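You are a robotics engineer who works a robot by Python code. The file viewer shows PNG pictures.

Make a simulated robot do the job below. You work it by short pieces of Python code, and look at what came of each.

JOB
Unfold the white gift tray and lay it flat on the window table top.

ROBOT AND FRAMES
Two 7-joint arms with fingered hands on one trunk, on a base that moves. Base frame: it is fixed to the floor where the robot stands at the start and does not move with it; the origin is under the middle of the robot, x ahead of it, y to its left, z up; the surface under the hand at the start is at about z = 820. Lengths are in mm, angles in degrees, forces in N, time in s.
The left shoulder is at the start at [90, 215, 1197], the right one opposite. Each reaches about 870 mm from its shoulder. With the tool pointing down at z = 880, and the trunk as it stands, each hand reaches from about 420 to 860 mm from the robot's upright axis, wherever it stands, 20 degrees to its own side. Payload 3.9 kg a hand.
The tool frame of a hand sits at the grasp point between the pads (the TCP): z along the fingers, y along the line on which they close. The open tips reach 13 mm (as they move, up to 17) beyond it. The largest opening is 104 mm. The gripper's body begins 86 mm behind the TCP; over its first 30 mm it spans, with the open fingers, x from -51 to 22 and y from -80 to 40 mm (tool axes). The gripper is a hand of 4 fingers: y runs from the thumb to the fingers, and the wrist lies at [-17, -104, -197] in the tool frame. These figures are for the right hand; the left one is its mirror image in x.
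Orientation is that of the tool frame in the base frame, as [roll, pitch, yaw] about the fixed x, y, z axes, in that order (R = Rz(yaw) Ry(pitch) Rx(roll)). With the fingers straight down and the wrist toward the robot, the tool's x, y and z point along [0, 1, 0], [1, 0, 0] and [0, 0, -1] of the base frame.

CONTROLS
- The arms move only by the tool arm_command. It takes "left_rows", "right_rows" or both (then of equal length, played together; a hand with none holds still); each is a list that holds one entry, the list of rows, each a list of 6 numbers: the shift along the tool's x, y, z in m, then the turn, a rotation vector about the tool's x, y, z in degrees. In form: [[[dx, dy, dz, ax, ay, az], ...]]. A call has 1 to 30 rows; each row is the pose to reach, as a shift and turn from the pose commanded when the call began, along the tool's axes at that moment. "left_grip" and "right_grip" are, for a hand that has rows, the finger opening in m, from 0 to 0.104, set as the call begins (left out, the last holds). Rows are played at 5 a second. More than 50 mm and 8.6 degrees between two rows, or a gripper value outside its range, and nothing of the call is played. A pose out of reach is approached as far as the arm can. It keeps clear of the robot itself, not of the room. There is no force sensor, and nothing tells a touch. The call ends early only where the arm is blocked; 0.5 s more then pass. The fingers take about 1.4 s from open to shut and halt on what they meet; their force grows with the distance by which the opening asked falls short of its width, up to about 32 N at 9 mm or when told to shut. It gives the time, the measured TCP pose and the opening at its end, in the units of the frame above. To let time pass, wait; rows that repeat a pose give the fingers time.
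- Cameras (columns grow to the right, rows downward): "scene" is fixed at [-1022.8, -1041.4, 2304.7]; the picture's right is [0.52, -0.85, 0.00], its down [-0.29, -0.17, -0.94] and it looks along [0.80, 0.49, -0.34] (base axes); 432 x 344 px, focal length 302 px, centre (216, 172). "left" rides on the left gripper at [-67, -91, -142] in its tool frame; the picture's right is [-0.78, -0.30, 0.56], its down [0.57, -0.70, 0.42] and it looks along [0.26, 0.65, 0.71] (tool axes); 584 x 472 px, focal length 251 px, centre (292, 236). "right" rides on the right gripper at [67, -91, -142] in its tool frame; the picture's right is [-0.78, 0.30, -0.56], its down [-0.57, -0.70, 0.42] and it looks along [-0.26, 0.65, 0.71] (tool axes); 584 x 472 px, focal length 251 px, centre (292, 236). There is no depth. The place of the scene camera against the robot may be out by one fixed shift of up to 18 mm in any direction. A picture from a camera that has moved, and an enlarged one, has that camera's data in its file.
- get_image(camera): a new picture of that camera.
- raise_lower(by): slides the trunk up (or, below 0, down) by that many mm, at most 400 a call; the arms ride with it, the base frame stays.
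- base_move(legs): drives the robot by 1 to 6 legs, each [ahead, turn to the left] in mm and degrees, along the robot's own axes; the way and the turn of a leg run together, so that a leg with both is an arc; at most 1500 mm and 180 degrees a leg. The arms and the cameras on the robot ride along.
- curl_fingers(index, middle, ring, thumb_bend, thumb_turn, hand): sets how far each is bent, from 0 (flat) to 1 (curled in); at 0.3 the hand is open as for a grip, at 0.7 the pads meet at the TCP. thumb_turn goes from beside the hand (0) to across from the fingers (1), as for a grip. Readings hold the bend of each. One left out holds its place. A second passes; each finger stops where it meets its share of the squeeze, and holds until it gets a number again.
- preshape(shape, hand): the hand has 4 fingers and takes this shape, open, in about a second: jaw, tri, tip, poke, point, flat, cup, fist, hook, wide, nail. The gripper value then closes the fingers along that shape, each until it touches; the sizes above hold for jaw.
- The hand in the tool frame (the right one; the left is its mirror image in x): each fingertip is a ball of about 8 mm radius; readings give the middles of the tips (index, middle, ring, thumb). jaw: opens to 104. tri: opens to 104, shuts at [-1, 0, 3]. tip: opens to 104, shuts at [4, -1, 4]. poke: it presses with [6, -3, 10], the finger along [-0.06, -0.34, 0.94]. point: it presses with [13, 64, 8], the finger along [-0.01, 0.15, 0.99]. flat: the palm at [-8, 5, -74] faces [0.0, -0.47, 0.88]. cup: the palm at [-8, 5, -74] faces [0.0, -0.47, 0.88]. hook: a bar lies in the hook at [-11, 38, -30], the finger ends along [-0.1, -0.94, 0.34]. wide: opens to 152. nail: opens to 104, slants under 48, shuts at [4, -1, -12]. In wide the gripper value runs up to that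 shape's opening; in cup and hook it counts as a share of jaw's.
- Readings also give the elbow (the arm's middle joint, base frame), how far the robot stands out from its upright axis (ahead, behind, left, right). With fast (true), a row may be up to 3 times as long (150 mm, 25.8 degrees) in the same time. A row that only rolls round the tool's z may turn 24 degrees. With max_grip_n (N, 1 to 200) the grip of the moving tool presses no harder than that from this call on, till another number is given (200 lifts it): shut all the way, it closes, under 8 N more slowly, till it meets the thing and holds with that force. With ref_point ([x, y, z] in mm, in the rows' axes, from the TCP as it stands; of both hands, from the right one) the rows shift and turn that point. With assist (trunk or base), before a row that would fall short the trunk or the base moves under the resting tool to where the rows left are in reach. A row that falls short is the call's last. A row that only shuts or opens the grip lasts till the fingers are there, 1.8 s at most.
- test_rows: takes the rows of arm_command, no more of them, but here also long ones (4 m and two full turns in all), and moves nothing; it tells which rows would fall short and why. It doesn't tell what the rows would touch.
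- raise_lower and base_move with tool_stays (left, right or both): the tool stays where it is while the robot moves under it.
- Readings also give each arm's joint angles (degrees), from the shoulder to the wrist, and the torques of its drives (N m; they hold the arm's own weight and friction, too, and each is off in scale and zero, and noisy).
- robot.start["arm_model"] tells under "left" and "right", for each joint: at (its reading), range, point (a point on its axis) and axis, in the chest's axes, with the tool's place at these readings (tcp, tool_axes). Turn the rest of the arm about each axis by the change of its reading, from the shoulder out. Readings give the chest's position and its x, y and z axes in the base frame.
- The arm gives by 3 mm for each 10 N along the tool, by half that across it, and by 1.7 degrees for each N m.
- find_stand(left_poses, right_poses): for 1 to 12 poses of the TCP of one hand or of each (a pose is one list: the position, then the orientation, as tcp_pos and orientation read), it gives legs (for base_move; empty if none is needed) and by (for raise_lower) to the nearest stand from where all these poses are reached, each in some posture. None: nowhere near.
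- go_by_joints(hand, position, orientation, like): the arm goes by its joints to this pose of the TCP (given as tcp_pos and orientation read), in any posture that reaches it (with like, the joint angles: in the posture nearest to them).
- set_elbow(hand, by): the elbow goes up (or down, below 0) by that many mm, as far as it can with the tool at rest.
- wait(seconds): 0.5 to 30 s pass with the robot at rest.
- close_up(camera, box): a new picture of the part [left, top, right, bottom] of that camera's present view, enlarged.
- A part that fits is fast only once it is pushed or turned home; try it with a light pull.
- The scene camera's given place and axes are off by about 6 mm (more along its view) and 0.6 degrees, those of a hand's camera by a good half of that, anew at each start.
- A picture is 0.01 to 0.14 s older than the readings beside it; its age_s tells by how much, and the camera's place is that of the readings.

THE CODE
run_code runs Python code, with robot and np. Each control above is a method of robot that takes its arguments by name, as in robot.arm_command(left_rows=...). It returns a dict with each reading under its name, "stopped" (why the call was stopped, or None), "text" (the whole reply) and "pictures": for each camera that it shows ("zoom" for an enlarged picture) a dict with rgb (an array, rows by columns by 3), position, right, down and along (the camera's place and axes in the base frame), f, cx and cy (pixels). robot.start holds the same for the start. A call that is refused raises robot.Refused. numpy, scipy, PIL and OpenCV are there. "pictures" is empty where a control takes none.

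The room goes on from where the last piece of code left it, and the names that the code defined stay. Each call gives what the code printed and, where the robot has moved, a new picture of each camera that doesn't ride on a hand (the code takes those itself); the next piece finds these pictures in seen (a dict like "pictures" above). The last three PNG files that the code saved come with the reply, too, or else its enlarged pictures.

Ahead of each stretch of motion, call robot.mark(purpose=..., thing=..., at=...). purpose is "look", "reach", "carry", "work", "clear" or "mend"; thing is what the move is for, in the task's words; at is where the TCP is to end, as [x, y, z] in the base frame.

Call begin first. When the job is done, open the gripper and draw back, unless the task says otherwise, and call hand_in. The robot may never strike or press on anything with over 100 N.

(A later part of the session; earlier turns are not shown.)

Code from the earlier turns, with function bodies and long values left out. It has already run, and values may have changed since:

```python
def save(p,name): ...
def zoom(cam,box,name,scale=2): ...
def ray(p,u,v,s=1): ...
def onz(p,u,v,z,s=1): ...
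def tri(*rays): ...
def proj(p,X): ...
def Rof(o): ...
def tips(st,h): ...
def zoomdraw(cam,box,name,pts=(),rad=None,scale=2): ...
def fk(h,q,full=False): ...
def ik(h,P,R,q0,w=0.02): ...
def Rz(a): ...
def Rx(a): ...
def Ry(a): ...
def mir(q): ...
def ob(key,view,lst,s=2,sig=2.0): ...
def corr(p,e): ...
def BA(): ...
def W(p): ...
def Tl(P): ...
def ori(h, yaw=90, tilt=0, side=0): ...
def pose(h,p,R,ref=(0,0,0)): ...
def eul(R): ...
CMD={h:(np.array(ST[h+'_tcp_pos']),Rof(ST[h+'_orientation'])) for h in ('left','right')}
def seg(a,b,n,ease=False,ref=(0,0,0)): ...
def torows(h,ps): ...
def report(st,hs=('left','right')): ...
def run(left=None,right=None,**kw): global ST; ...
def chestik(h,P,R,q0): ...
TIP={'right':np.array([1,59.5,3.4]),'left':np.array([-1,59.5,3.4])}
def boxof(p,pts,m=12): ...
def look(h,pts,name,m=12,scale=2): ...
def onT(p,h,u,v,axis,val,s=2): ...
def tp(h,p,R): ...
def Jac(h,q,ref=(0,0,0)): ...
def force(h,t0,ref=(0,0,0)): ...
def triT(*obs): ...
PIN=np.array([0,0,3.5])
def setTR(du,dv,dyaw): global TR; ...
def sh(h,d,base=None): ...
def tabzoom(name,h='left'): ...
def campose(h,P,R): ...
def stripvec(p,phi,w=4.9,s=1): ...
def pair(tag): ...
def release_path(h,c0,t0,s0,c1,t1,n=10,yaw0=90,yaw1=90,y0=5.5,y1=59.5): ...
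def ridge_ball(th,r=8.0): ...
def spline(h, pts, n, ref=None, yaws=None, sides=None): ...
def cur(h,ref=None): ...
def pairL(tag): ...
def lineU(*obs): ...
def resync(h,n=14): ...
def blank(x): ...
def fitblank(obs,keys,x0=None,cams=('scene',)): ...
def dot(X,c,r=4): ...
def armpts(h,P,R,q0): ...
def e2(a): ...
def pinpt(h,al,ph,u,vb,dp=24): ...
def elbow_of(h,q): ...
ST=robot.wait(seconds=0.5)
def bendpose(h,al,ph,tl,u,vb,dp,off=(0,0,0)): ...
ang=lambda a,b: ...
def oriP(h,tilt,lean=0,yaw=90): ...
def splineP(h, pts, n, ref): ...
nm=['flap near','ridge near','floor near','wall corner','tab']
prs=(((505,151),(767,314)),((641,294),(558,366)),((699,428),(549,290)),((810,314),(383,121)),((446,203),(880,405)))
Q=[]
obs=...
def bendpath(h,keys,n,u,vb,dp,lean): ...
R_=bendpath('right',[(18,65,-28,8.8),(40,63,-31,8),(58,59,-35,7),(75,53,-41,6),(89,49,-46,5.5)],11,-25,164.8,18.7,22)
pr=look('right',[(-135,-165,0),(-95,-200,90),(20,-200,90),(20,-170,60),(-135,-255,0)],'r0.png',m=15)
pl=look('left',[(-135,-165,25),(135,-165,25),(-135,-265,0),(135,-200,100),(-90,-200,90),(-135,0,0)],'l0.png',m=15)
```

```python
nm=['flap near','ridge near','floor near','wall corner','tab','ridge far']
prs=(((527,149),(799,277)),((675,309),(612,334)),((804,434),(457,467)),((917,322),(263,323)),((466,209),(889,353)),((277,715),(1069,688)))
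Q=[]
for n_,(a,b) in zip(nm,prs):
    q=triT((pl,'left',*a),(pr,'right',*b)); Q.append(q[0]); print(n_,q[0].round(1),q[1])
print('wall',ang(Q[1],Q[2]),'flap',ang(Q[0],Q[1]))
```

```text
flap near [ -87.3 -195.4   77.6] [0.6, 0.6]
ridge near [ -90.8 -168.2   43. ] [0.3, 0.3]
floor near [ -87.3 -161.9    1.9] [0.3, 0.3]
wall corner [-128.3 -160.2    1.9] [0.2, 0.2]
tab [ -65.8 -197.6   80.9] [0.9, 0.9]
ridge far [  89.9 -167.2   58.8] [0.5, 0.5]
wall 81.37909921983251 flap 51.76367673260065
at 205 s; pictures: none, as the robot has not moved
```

```python
tgt=pose('right',(-25,-174.8,66),oriP('right',-46,22),PIN)
robot.mark(purpose='work',thing='ridge creases of the right flap of the white gift tray',at=tgt[0].round().tolist())
run(right=seg(CMD['right'],tgt,2,ref=PIN)+[tgt])
pr=look('right',[(-135,-165,0),(-95,-200,90),(20,-200,90),(20,-170,60),(-135,-255,0)],'r0.png',m=15)
pl=look('left',[(-135,-165,25),(135,-165,25),(-135,-265,0),(135,-200,100),(-90,-200,90),(-135,0,0)],'l0.png',m=15)
c0=cur('right'); print(c0)
def splineQ(h,pts,n,ref):
    # pts: [u,v,z,tilt,lean,side]
    from scipy.interpolate import PchipInterpolator
    ex=np.array(pts,float); d=np.r_[0,np.cumsum(np.linalg.norm(np.diff(ex*[1,1,1,1.5,1.5,1.5],axis=0),axis=1))]; f=PchipInterpolator(d,ex); out=[]
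    for s in np.linspace(0,1,n+1)[1:]:
        e=f(s*d[-1]); out.append(pose(h,e[:3],oriP(h,e[3],e[4]),ref))
    return out
sw=[CMD['right']]+splineQ('right',[[*c0,-46,22,0],[-32,-142,90,-29,16,0],[-38,-160,60,-8,9,0],[-42,-181,40,5,4,0],[-44,-197,22,8,1,0],[-44,-203,3,8,0,0]],15,TIP['right'])
print(robot.test_rows(right_rows=torows('right',sw))['text'][:200])
q=np.array(ST['right_joint angles'])
for p in sw[::3]:
    q,err=chestik('right',*p,q); print(Tl(p[0]+p[1]@TIP['right']).round(),'thumb',Tl(p[0]+p[1]@[0,-60,1]).round(),q.round(),round(err,1))
```

```text
t 205.7 stopped None
["right joints allow a turn about the tool's z of: [90.0, -80.0]"]
left tcp [-112.2   51.7   23. ] dev [ 0.6 -5.1  7.7] rot [-1.8 -0.2  0.1] w 101.4 bend [0.35, 0.3, 0.3, 0.3, 0.98] q [ 52.  23. -68. 104.  42. -66.   8.]
   tips [[-110.2, -0.3, 11.2], [-86.8, -3.8, 14.5], [-64.3, 1.0, 23.8], [-126.5, 109.9, 28.6]]
right tcp [ -27.5 -177.5   69.5] dev [-1.2 -0.4  1.2] rot [-0.   0.1  0.3] w 0.0 bend [0.71, 0.71, 0.7, 0.69, 1.0] q [  24.   46.    7.   56.  124.  -96. -102.]
   tips [[-33.1, -170.5, 67.1], [-15.9, -175.8, 73.5], [0.9, -180.8, 80.9], [-26.4, -181.7, 61.4]]
[ -25.96 -133.27  108.6 ]
every row is in reach
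right fingertips at the last pose, as now bent (base frame): [[591.0, -597.0, 829.0], [609.0, -599.0, 829.0], [627.0, -603.0, 831.0], [595.0, -609.0, 832.0]]
[ -26. -133.  109.] thumb [ -26. -218.   24.] [  24.   46.    7.   57.  124.  -95. -102.] 0.0
[ -32. -142.   91.] thumb [ -31. -246.   34.] [ 26.  53.  -1.  64. 117. -93. -99.] 0.0
[ -36. -153.   71.] thumb [ -35. -269.   42.] [ 27.  58.  -8.  70. 110. -91. -94.] 0.0
[ -40. -168.   52.] thumb [ -39. -288.   51.] [ 30.  62. -17.  75. 103. -90. -89.] 0.0
[ -43. -189.   32.] thumb [ -42. -308.   49.] [ 35.  64. -24.  73.  98. -90. -86.] 0.0
[ -44. -203.    3.] thumb [ -43. -321.   22.] [ 38.  62. -29.  66.  98. -90. -89.] 0.0
at 206 s; pictures: scene, r0.png, l0.png
```

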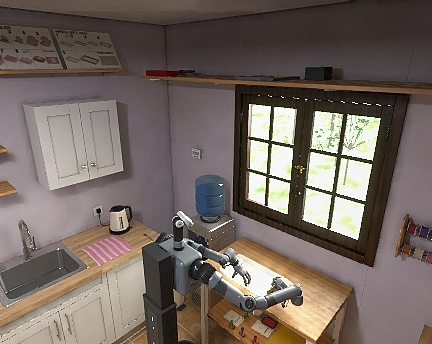

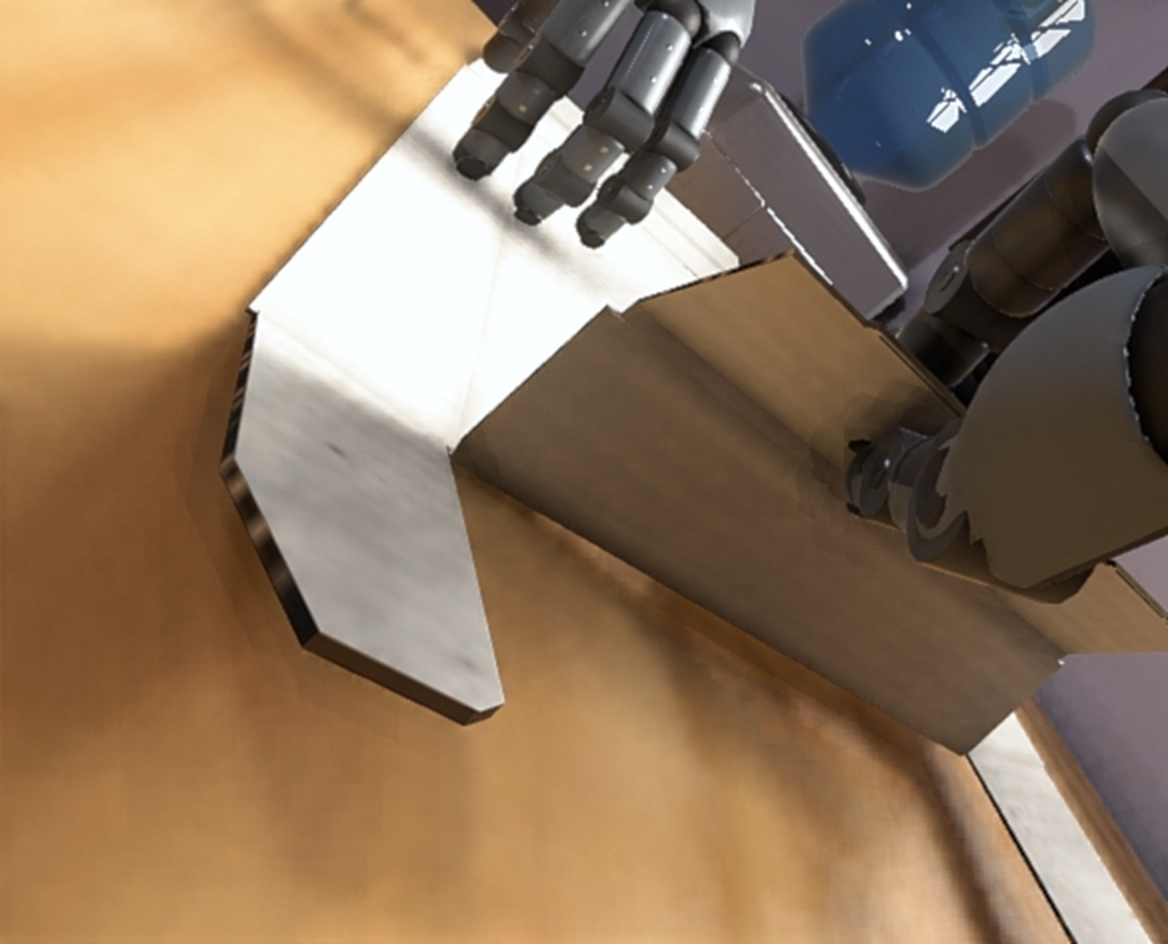

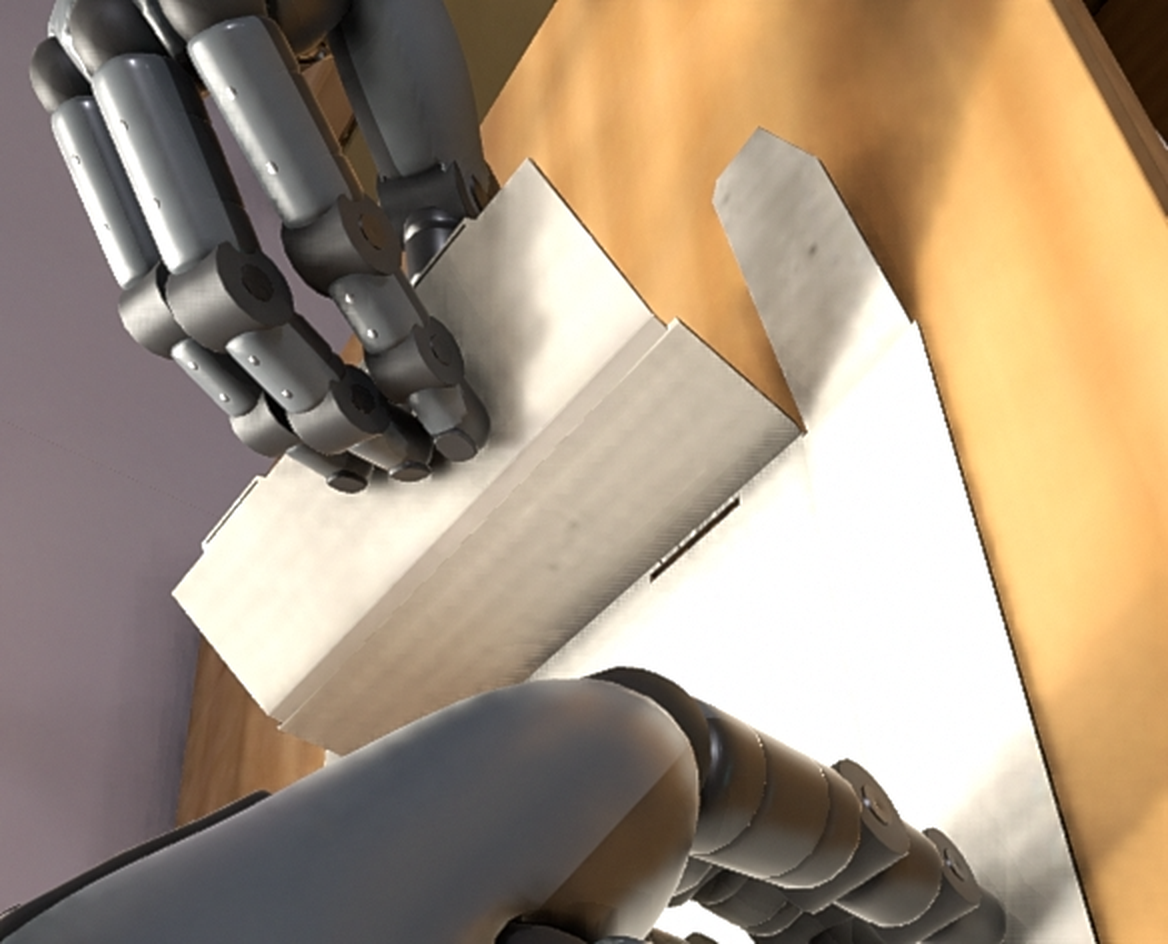

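```python
robot.mark(purpose='work',thing='right end wall of the white gift tray',at=sw[-1][0].round().tolist())
run(right=sw,right_grip=0.104)
pr=look('right',[(-135,-165,0),(-135,-255,25),(135,-255,0),(135,-165,0),(-135,0,0)],'r0.png',m=15)
pl=look('left',[(-135,-165,25),(135,-165,25),(-135,-265,0),(135,-260,30),(-135,0,0)],'l0.png',m=15)
ps=zoom('scene',[212,246,300,308],'s0.png')
```

```text
t 211.0 stopped None
["right joints allow a turn about the tool's z of: [280.0, -100.0]"]
left tcp [-112.4   53.2   23.5] dev [ 0.4 -3.6  8.2] rot [-1.7 -0.2  0.2] w 101.4 bend [0.36, 0.3, 0.3, 0.3, 0.98] q [ 52.  23. -68. 104.  42. -66.   8.]
   tips [[-110.4, 1.3, 10.6], [-86.8, -2.3, 14.9], [-64.4, 2.6, 24.2], [-126.8, 111.4, 29.2]]
right tcp [ -45.9 -259.5   22. ] dev [-2.9  1.9  7.3] rot [ 1.1 -0.4  0.2] w 98.3 bend [0.31, 0.29, 0.3, 0.36, 0.97] q [ 35.  57. -19.  66.  91. -95. -90.]
   tips [[-58.1, -200.5, 11.8], [-35.4, -197.8, 11.4], [-11.3, -199.4, 15.3], [-45.6, -319.0, 28.1]]
at 211 s; pictures: scene, r0.png, l0.png, s0.png
```

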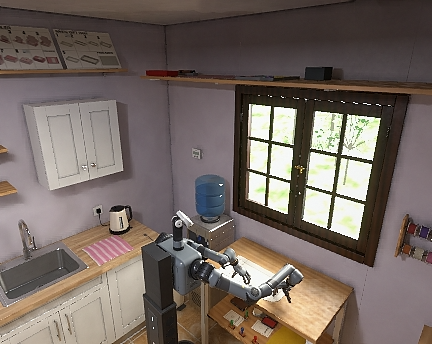

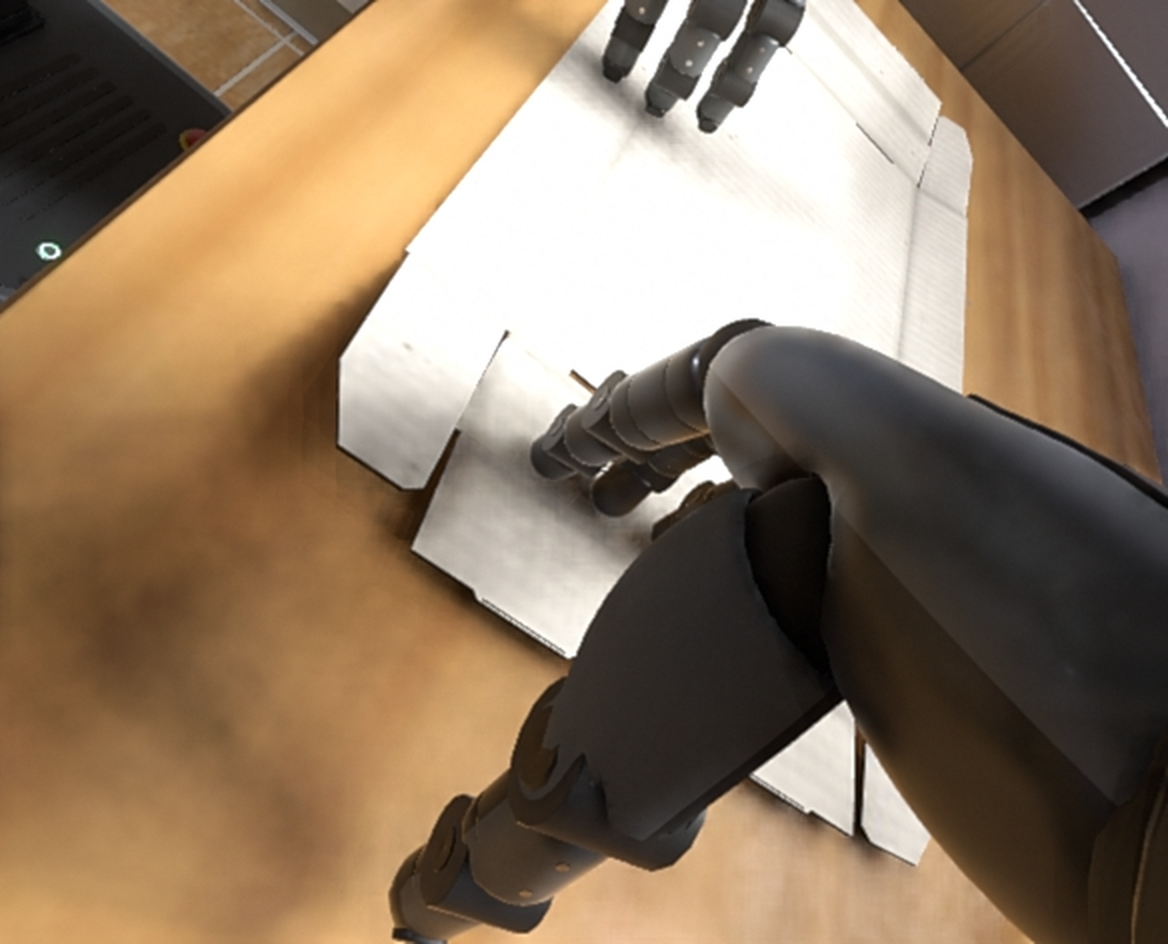

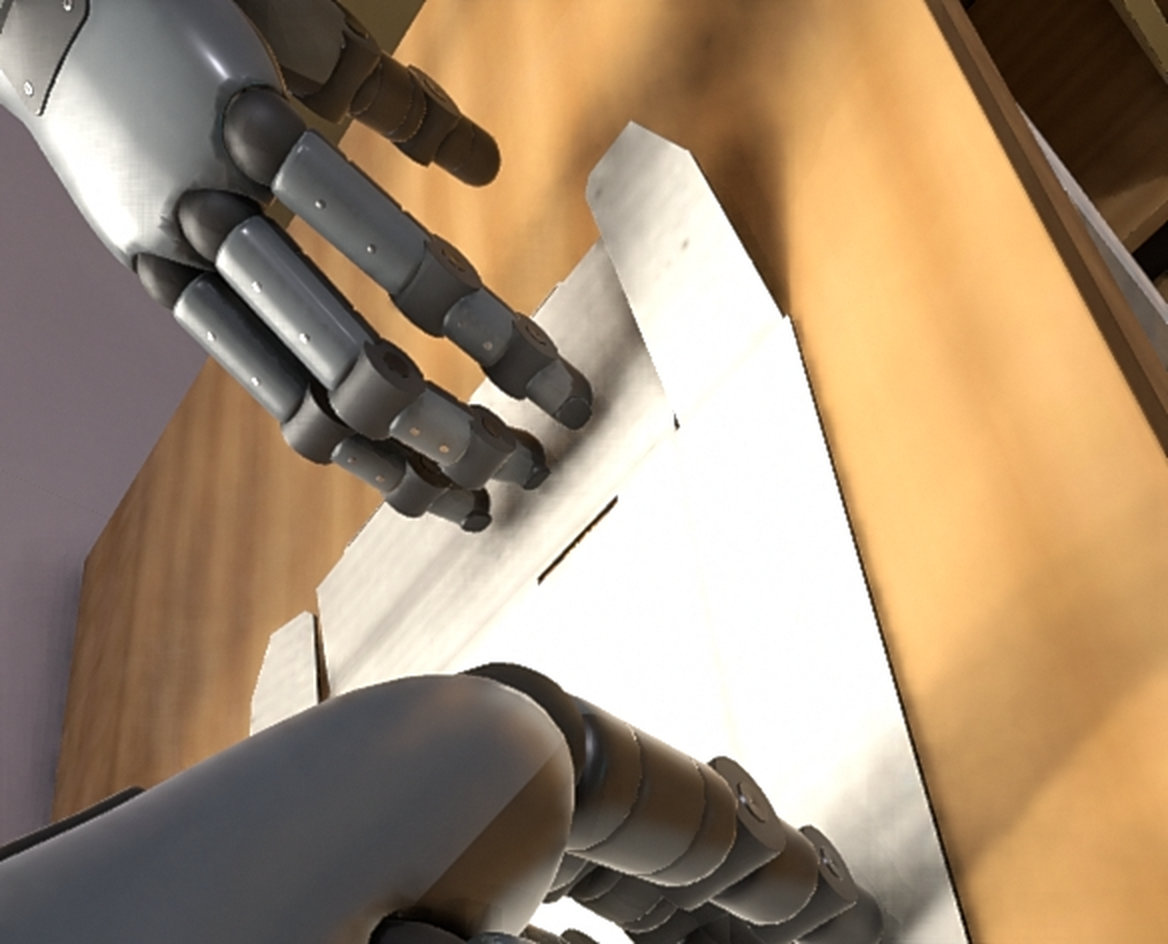

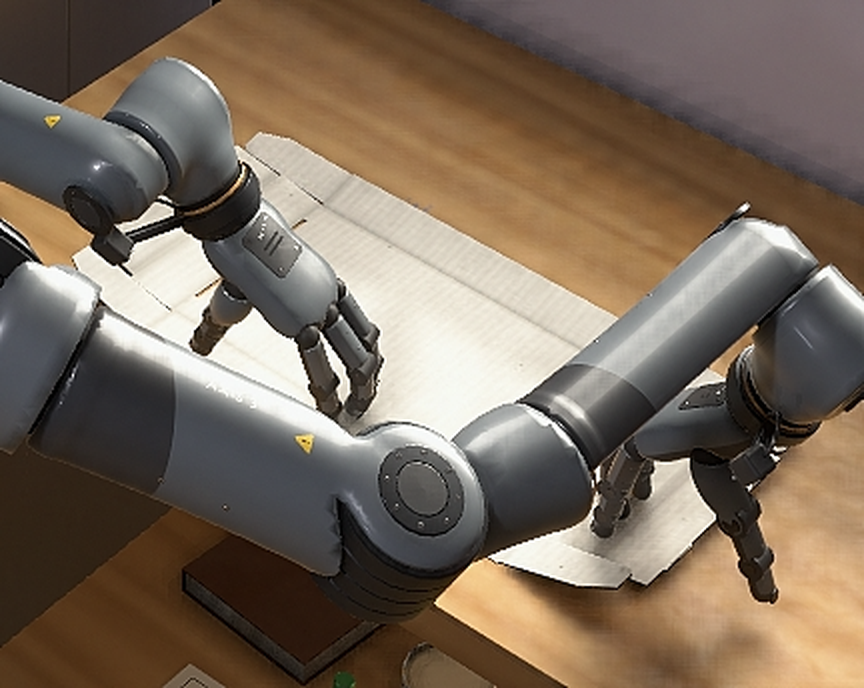

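```python
cl=cur('left'); cr=cur('right')
l1=tp('left',cl+[0,-1,14],ori('left',76,7,10)); r1=tp('right',cr+[0,1,14],ori('right',90,7,0))
L_=seg(CMD['left'],l1,2,ref=TIP['left'])+spline('left',[[*(cl+[0,-1,14]),7],[-106,15,60,5],[-130,75,115,0],[-160,140,145,-5]],10,yaws=[76,74,68,60],sides=[10,8,4,0])
R_=[CMD['right']]+seg(CMD['right'],r1,2,ref=TIP['right'])+spline('right',[[*(cr+[0,1,14]),7],[-52,-205,60,4],[-90,-215,112,-2],[-140,-230,145,-8]],9,yaws=[90,86,75,62],sides=[0,0,0,0])
print(robot.test_rows(left_rows=torows('left',L_),right_rows=torows('right',R_))['text'][:300])
for h,P in (('left',L_),('right',R_)):
    q=np.array(ST[h+'_joint angles'])
    for p in P[2::3]:
        q,err=chestik(h,*p,q); print(h,Tl(p[0]).round(),q.round(),round(err,1),elbow_of(h,q).round())
```

```text
every row is in reach
left fingertips at the last pose, as now bent (base frame): [[568.0, -181.0, 964.0], [593.0, -182.0, 965.0], [616.0, -175.0, 969.0], [549.0, -70.0, 958.0]]
right fingertips at the last pose, as now bent (base frame): [[502.0, -540.0, 964.0], [521.0, -554.0, 965.0], [537.0, -571
left [-116.   62.   48.] [ 53.  25. -66. 107.  45. -69.   9.] 0.0 [-258.  470.  209.]
left [-133.   95.   94.] [ 50.  32. -60. 119.  48. -72.  14.] 0.0 [-268.  509.  213.]
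left [-158.  142.  125.] [ 43.  41. -52. 132.  49. -74.  19.] 0.0 [-299.  560.  207.]
left [-189.  192.  143.] [ 23.  38. -37. 144.  44. -83.  16.] 0.0 [-374.  572.  148.]
right [ -43. -261.   28.] [ 37.  59. -23.  65.  94. -94. -89.] 0.0 [-367. -253.  257.]
right [ -62. -266.   79.] [ 32.  67. -19.  73. 104. -93. -82.] 0.0 [-398. -279.  281.]
right [-110. -274.  116.] [ 14.  78.  -5.  86. 116. -86. -73.] 0.0 [-468. -306.  306.]
right [-167. -283.  140.] [-13.  74.  25.  98. 117. -84. -63.] 0.0 [-550. -307.  285.]
at 211 s; pictures: scene
```

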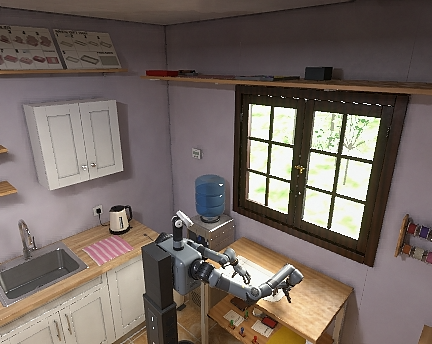

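```python
L_=seg(CMD['left'],l1,2,ref=TIP['left'])+spline('left',[[*(cl+[0,-1,14]),7],[-103,12,60,5],[-112,50,110,2],[-122,95,138,0]],9,yaws=[76,75,73,70],sides=[10,8,4,0])
R_=[CMD['right']]+seg(CMD['right'],r1,2,ref=TIP['right'])+spline('right',[[*(cr+[0,1,14]),7],[-50,-205,58,4],[-74,-212,105,-1],[-105,-222,138,-5]],8,yaws=[90,87,81,74],sides=[0,0,0,0])
print(robot.test_rows(left_rows=torows('left',L_),right_rows=torows('right',R_))['text'][:30])
robot.mark(purpose='clear',thing='white gift tray',at=R_[-1][0].round().tolist())
run(left=L_,right=R_)
allp=[(-135,-255,0),(135,-255,0),(135,265,0),(-135,265,0)]
pr=look('right',allp,'r0.png',m=15)
pl=look('left',allp,'l0.png',m=15)
ps=zoom('scene',[212,246,300,312],'s0.png')
```

```text
every row is in reach
left fin
t 214.5 stopped None
["left joints allow a turn about the tool's z of: [200.0, -130.0]", "right joints allow a turn about the tool's z of: [140.0, -110.0]"]
left tcp [-142.5  150.7  143.3] dev [-1.1 -0.5  1.9] rot [-0.   0.1  0.2] w 105.6 bend [0.32, 0.3, 0.3, 0.3, 0.98] q [ 45.  43. -47. 129.  61. -74.  13.]
   tips [[-132.8, 92.3, 141.6], [-111.6, 97.5, 139.2], [-88.9, 106.1, 144.1], [-163.2, 207.2, 142.4]]
right tcp [-121.5 -278.1  135.5] dev [-1.   1.5 -0.7] rot [-0.2  0.2 -0.1] w 97.3 bend [0.31, 0.3, 0.3, 0.36, 0.97] q [ 10.  73.   7.  88. 112. -94. -70.]
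   tips [[-116.4, -217.2, 137.6], [-94.3, -223.1, 136.8], [-71.4, -229.9, 140.8], [-137.8, -335.3, 129.4]]
at 216 s; pictures: scene, r0.png, l0.png, s0.png
```

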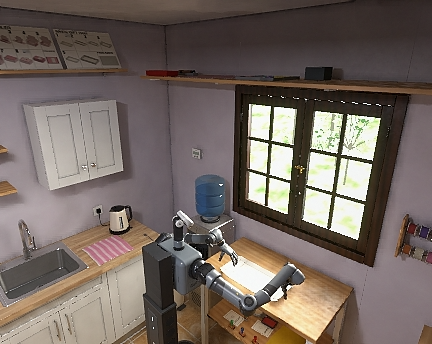

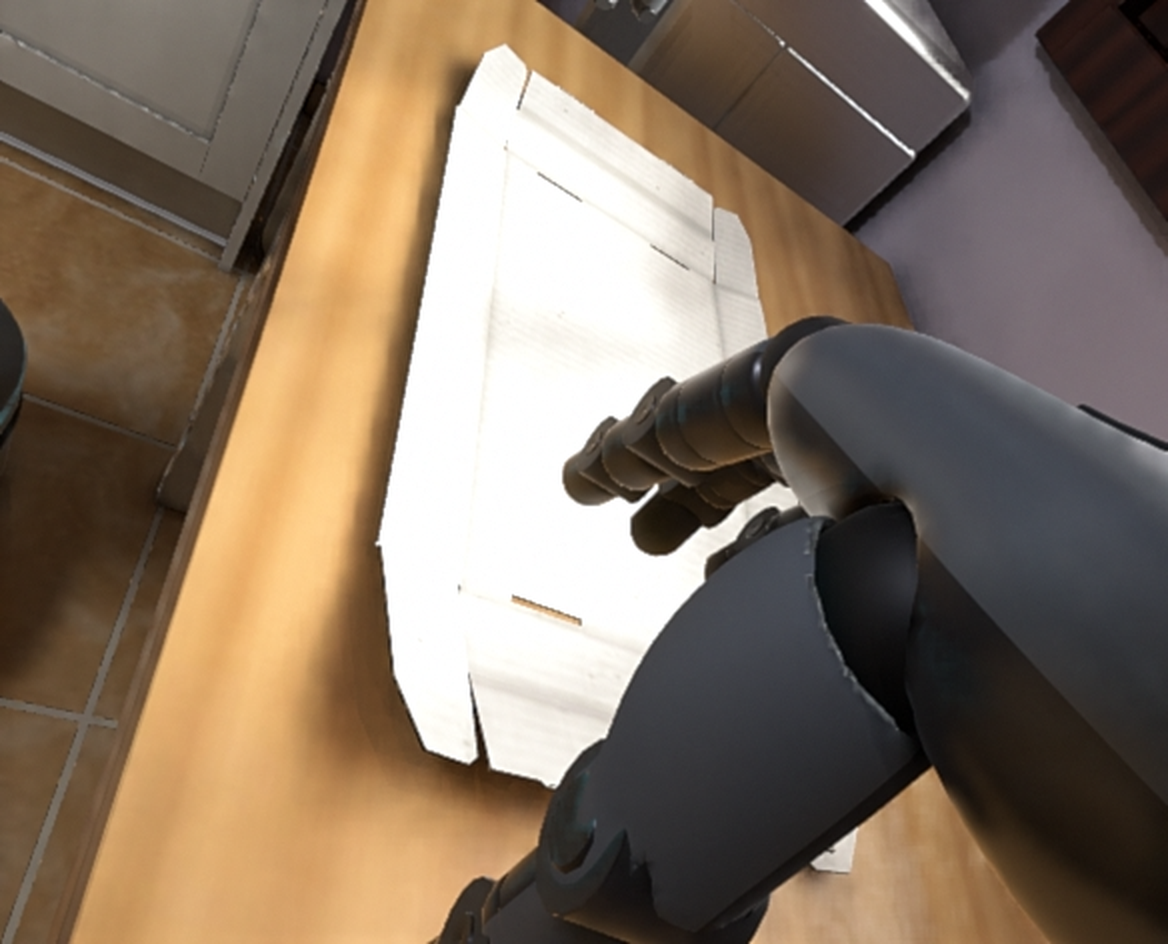

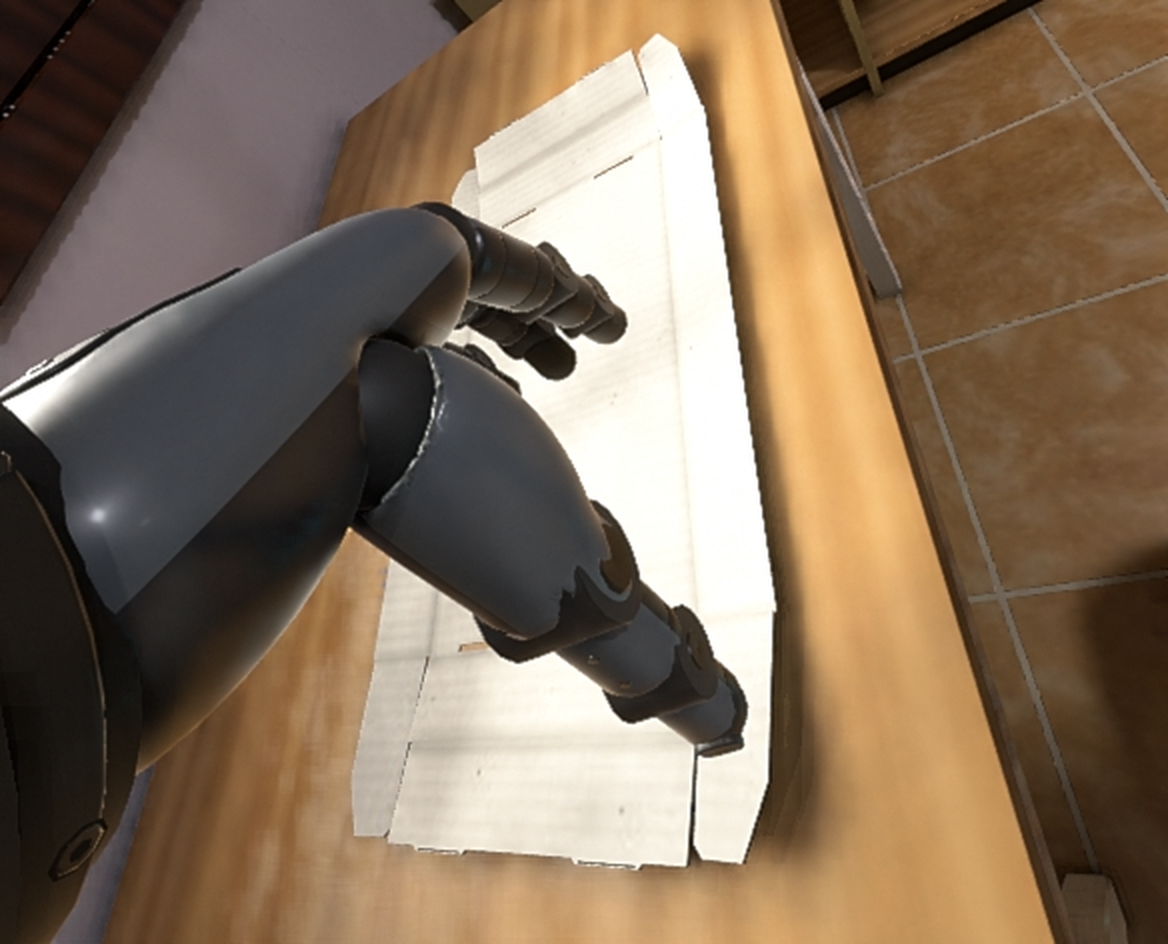

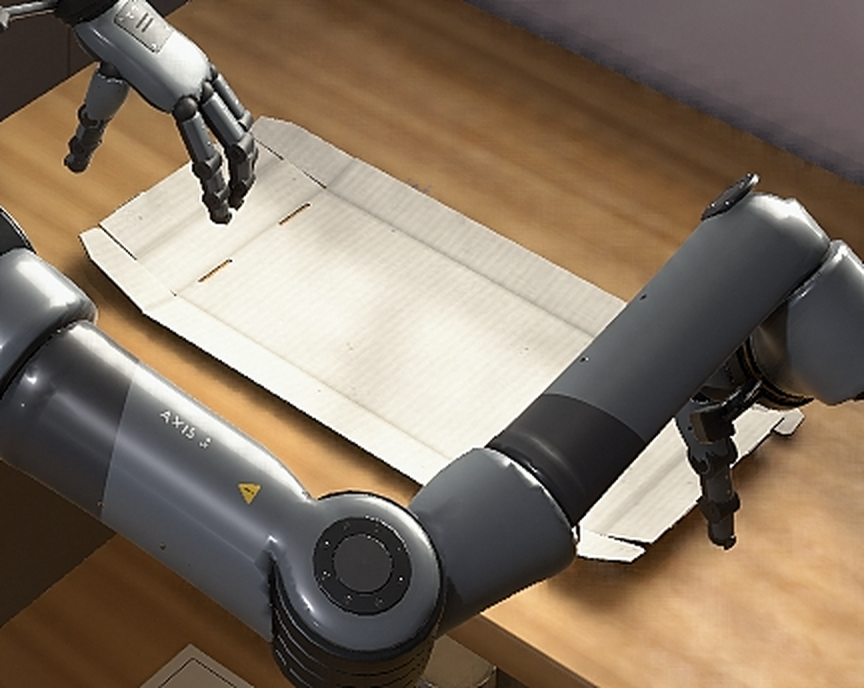

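```python
pts={'flapnR':((631,51),(489,768)),'eartnR':((659,34),(425,748)),'wallnR':((706,108),(377,545)),'floornR':((661,138),(459,589)),'flapnL':((688,865),(532,71)),'eartnL':((745,862),(503,44)),'wallnL':((776,611),(456,107)),'flapfL':((391,843),(714,196)),'floorfL':((428,658),(716,283)),'eartfL':((355,833),(738,214)),'ridgefL':((410,743),(713,240))}
for k,(a,b) in pts.items():
    q=triT((pl,'left',*a),(pr,'right',*b)); print(k,q[0].round(1),q[1])
obs=[(pl,'left',{k:v[0] for k,v in pts.items()}),(pr,'right',{k:v[1] for k,v in pts.items()}),(ps,'scene',dict(floornL=(175,296),floorfL=(326,188),wallfL=(360,159),eartfL=(262,118),eartnL=(80,237),wallnL=(143,313),flapnL=(100,227),eartfR=(804,415),eartnR=(631,561),flapnR=(649,546)))]
obs[0][2].update(flapfR=(474,149),ridgenR=(648,94)); obs[1][2].update(ridgenR=(469,675),ridgenL=(519,109),floornL=(506,147))
x,z=fitblank(obs,['bR','tR','bL','tL','wn','wf','enR','efR','enL','efL'],dict(lc=59.5,wt=25.5,le=84,wi=8))
print({k:round(v[2]) for k,v in blank(x).items() if k[:4] in('flap','eart','ridg','wall')})
plz=look('left',[(-100,165,0),(100,165,0),(-100,265,20),(100,265,20)],'l1.png',m=10)
prz=look('right',[(-130,-155,0),(-20,-155,0),(-130,-255,25),(-20,-255,20)],'r1.png',m=10)
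full=zoom('scene',[150,170,370,344],'s1.png')
```

```text
flapnR [ -79.9 -250.9   25.9] [0.1, 0.1]
eartnR [-105.  -250.    26.4] [0.8, 0.8]
wallnR [-127.7 -167.2    6.9] [1.0, 1.0]
floornR [ -87.8 -169.2    0.7] [0.6, 0.6]
flapnL [-88.6 254.   19.3] [0.8, 0.8]
eartnL [-114.7  250.7   24.4] [0.5, 0.5]
wallnL [-132.8  167.     9.2] [0.2, 0.2]
flapfL [ 81.8 257.2  19.5] [2.1, 2.1]
floorfL [ 90.8 171.2   2.6] [1.2, 1.2]
eartfL [107.7 254.4  20.9] [1.1, 1.1]
ridgefL [ 86.9 214.5   9.7] [0.6, 0.6]
pose [  2.    0.9   1.   -3.5  21.5 -16.4] rms 1.48
{'lc': 59.5, 'wt': 25.5, 'le': 84, 'wi': 8, 'bR': np.float64(13.5), 'tR': np.float64(7.5), 'bL': np.float64(10.5), 'tL': np.float64(1.2), 'wn': np.float64(9.9), 'wf': np.float64(13.0), 'enR': np.float64(16.6), 'efR': np.float64(6.2), 'enL': np.float64(12.6), 'efL': np.float64(7.9)}
{'ridgenL': 9, 'flapnL': 18, 'wallnL': 9, 'eartnL': 24, 'ridgefL': 9, 'flapfL': 18, 'wallfL': 11, 'eartfL': 19, 'ridgenR': 11, 'flapnR': 27, 'wallnR': 9, 'eartnR': 30, 'ridgefR': 11, 'flapfR': 27, 'wallfR': 11, 'eartfR': 16}
at 220 s; pictures: l1.png, r1.png, s1.png
```

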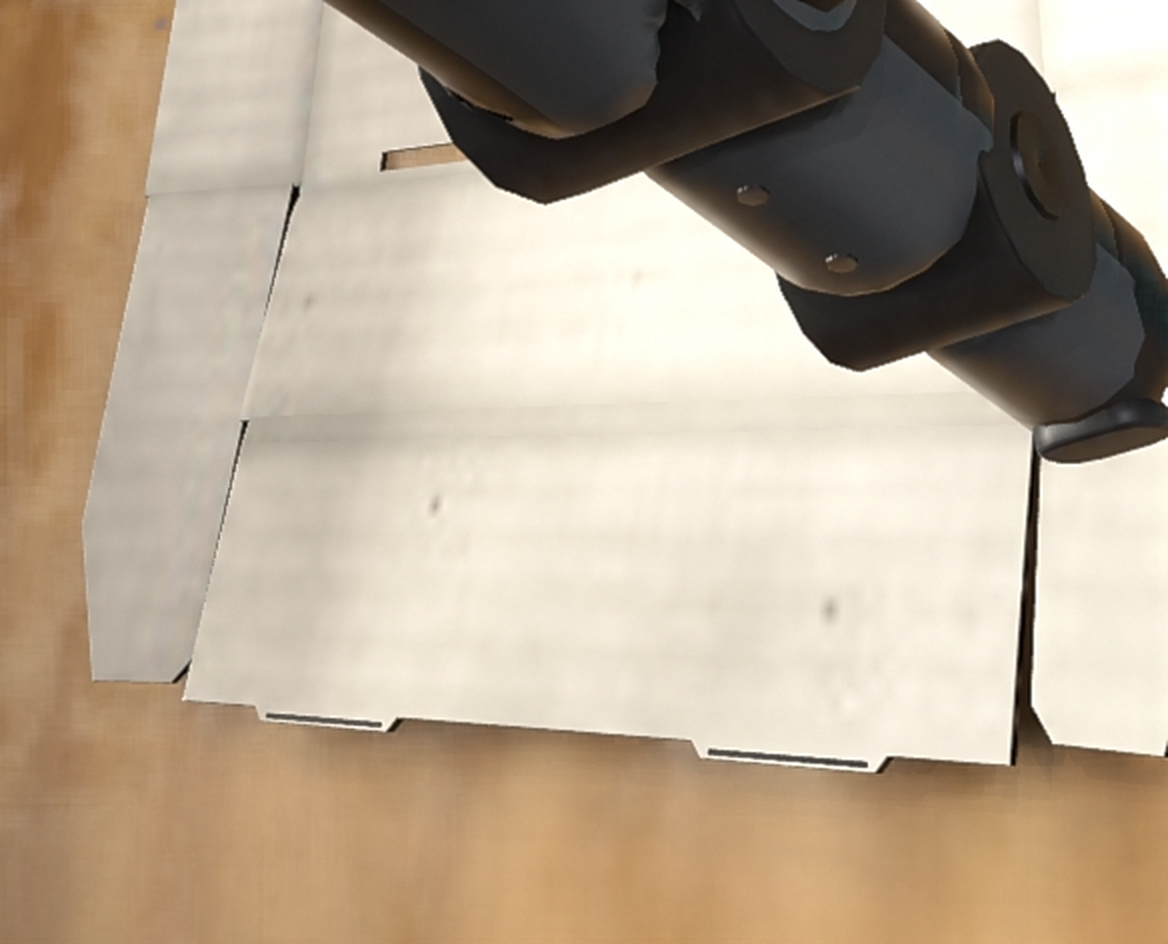

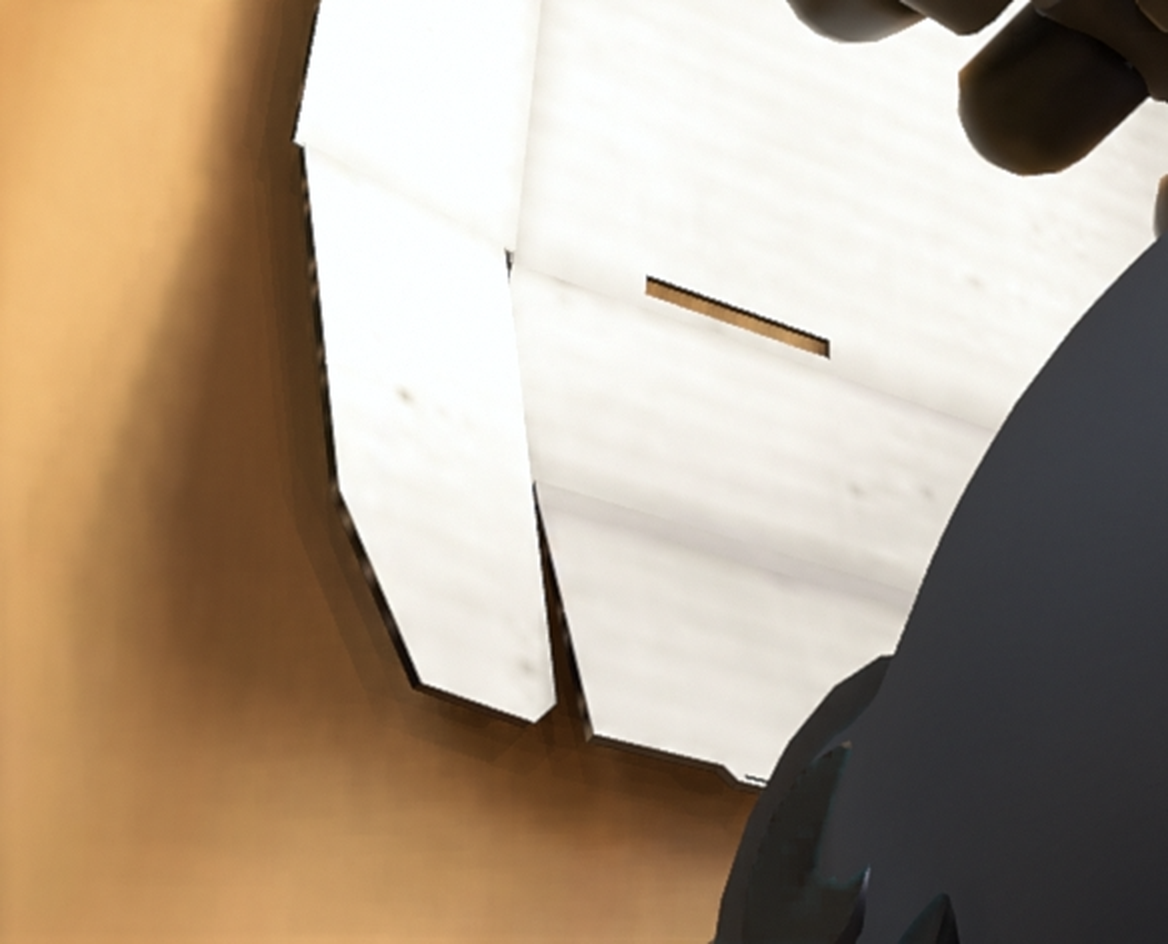

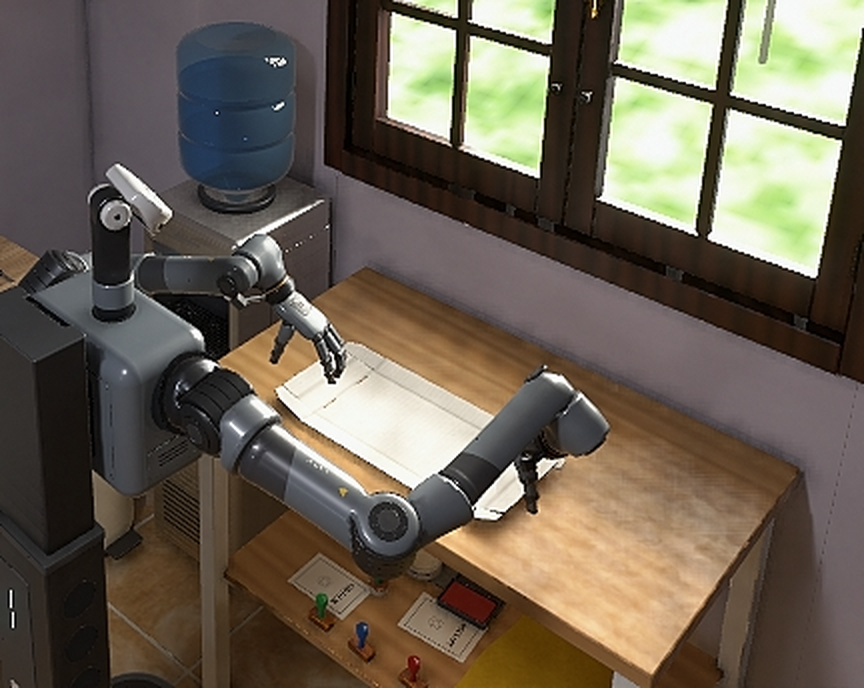

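Request:
hand_in()

```text
Handed in.
```

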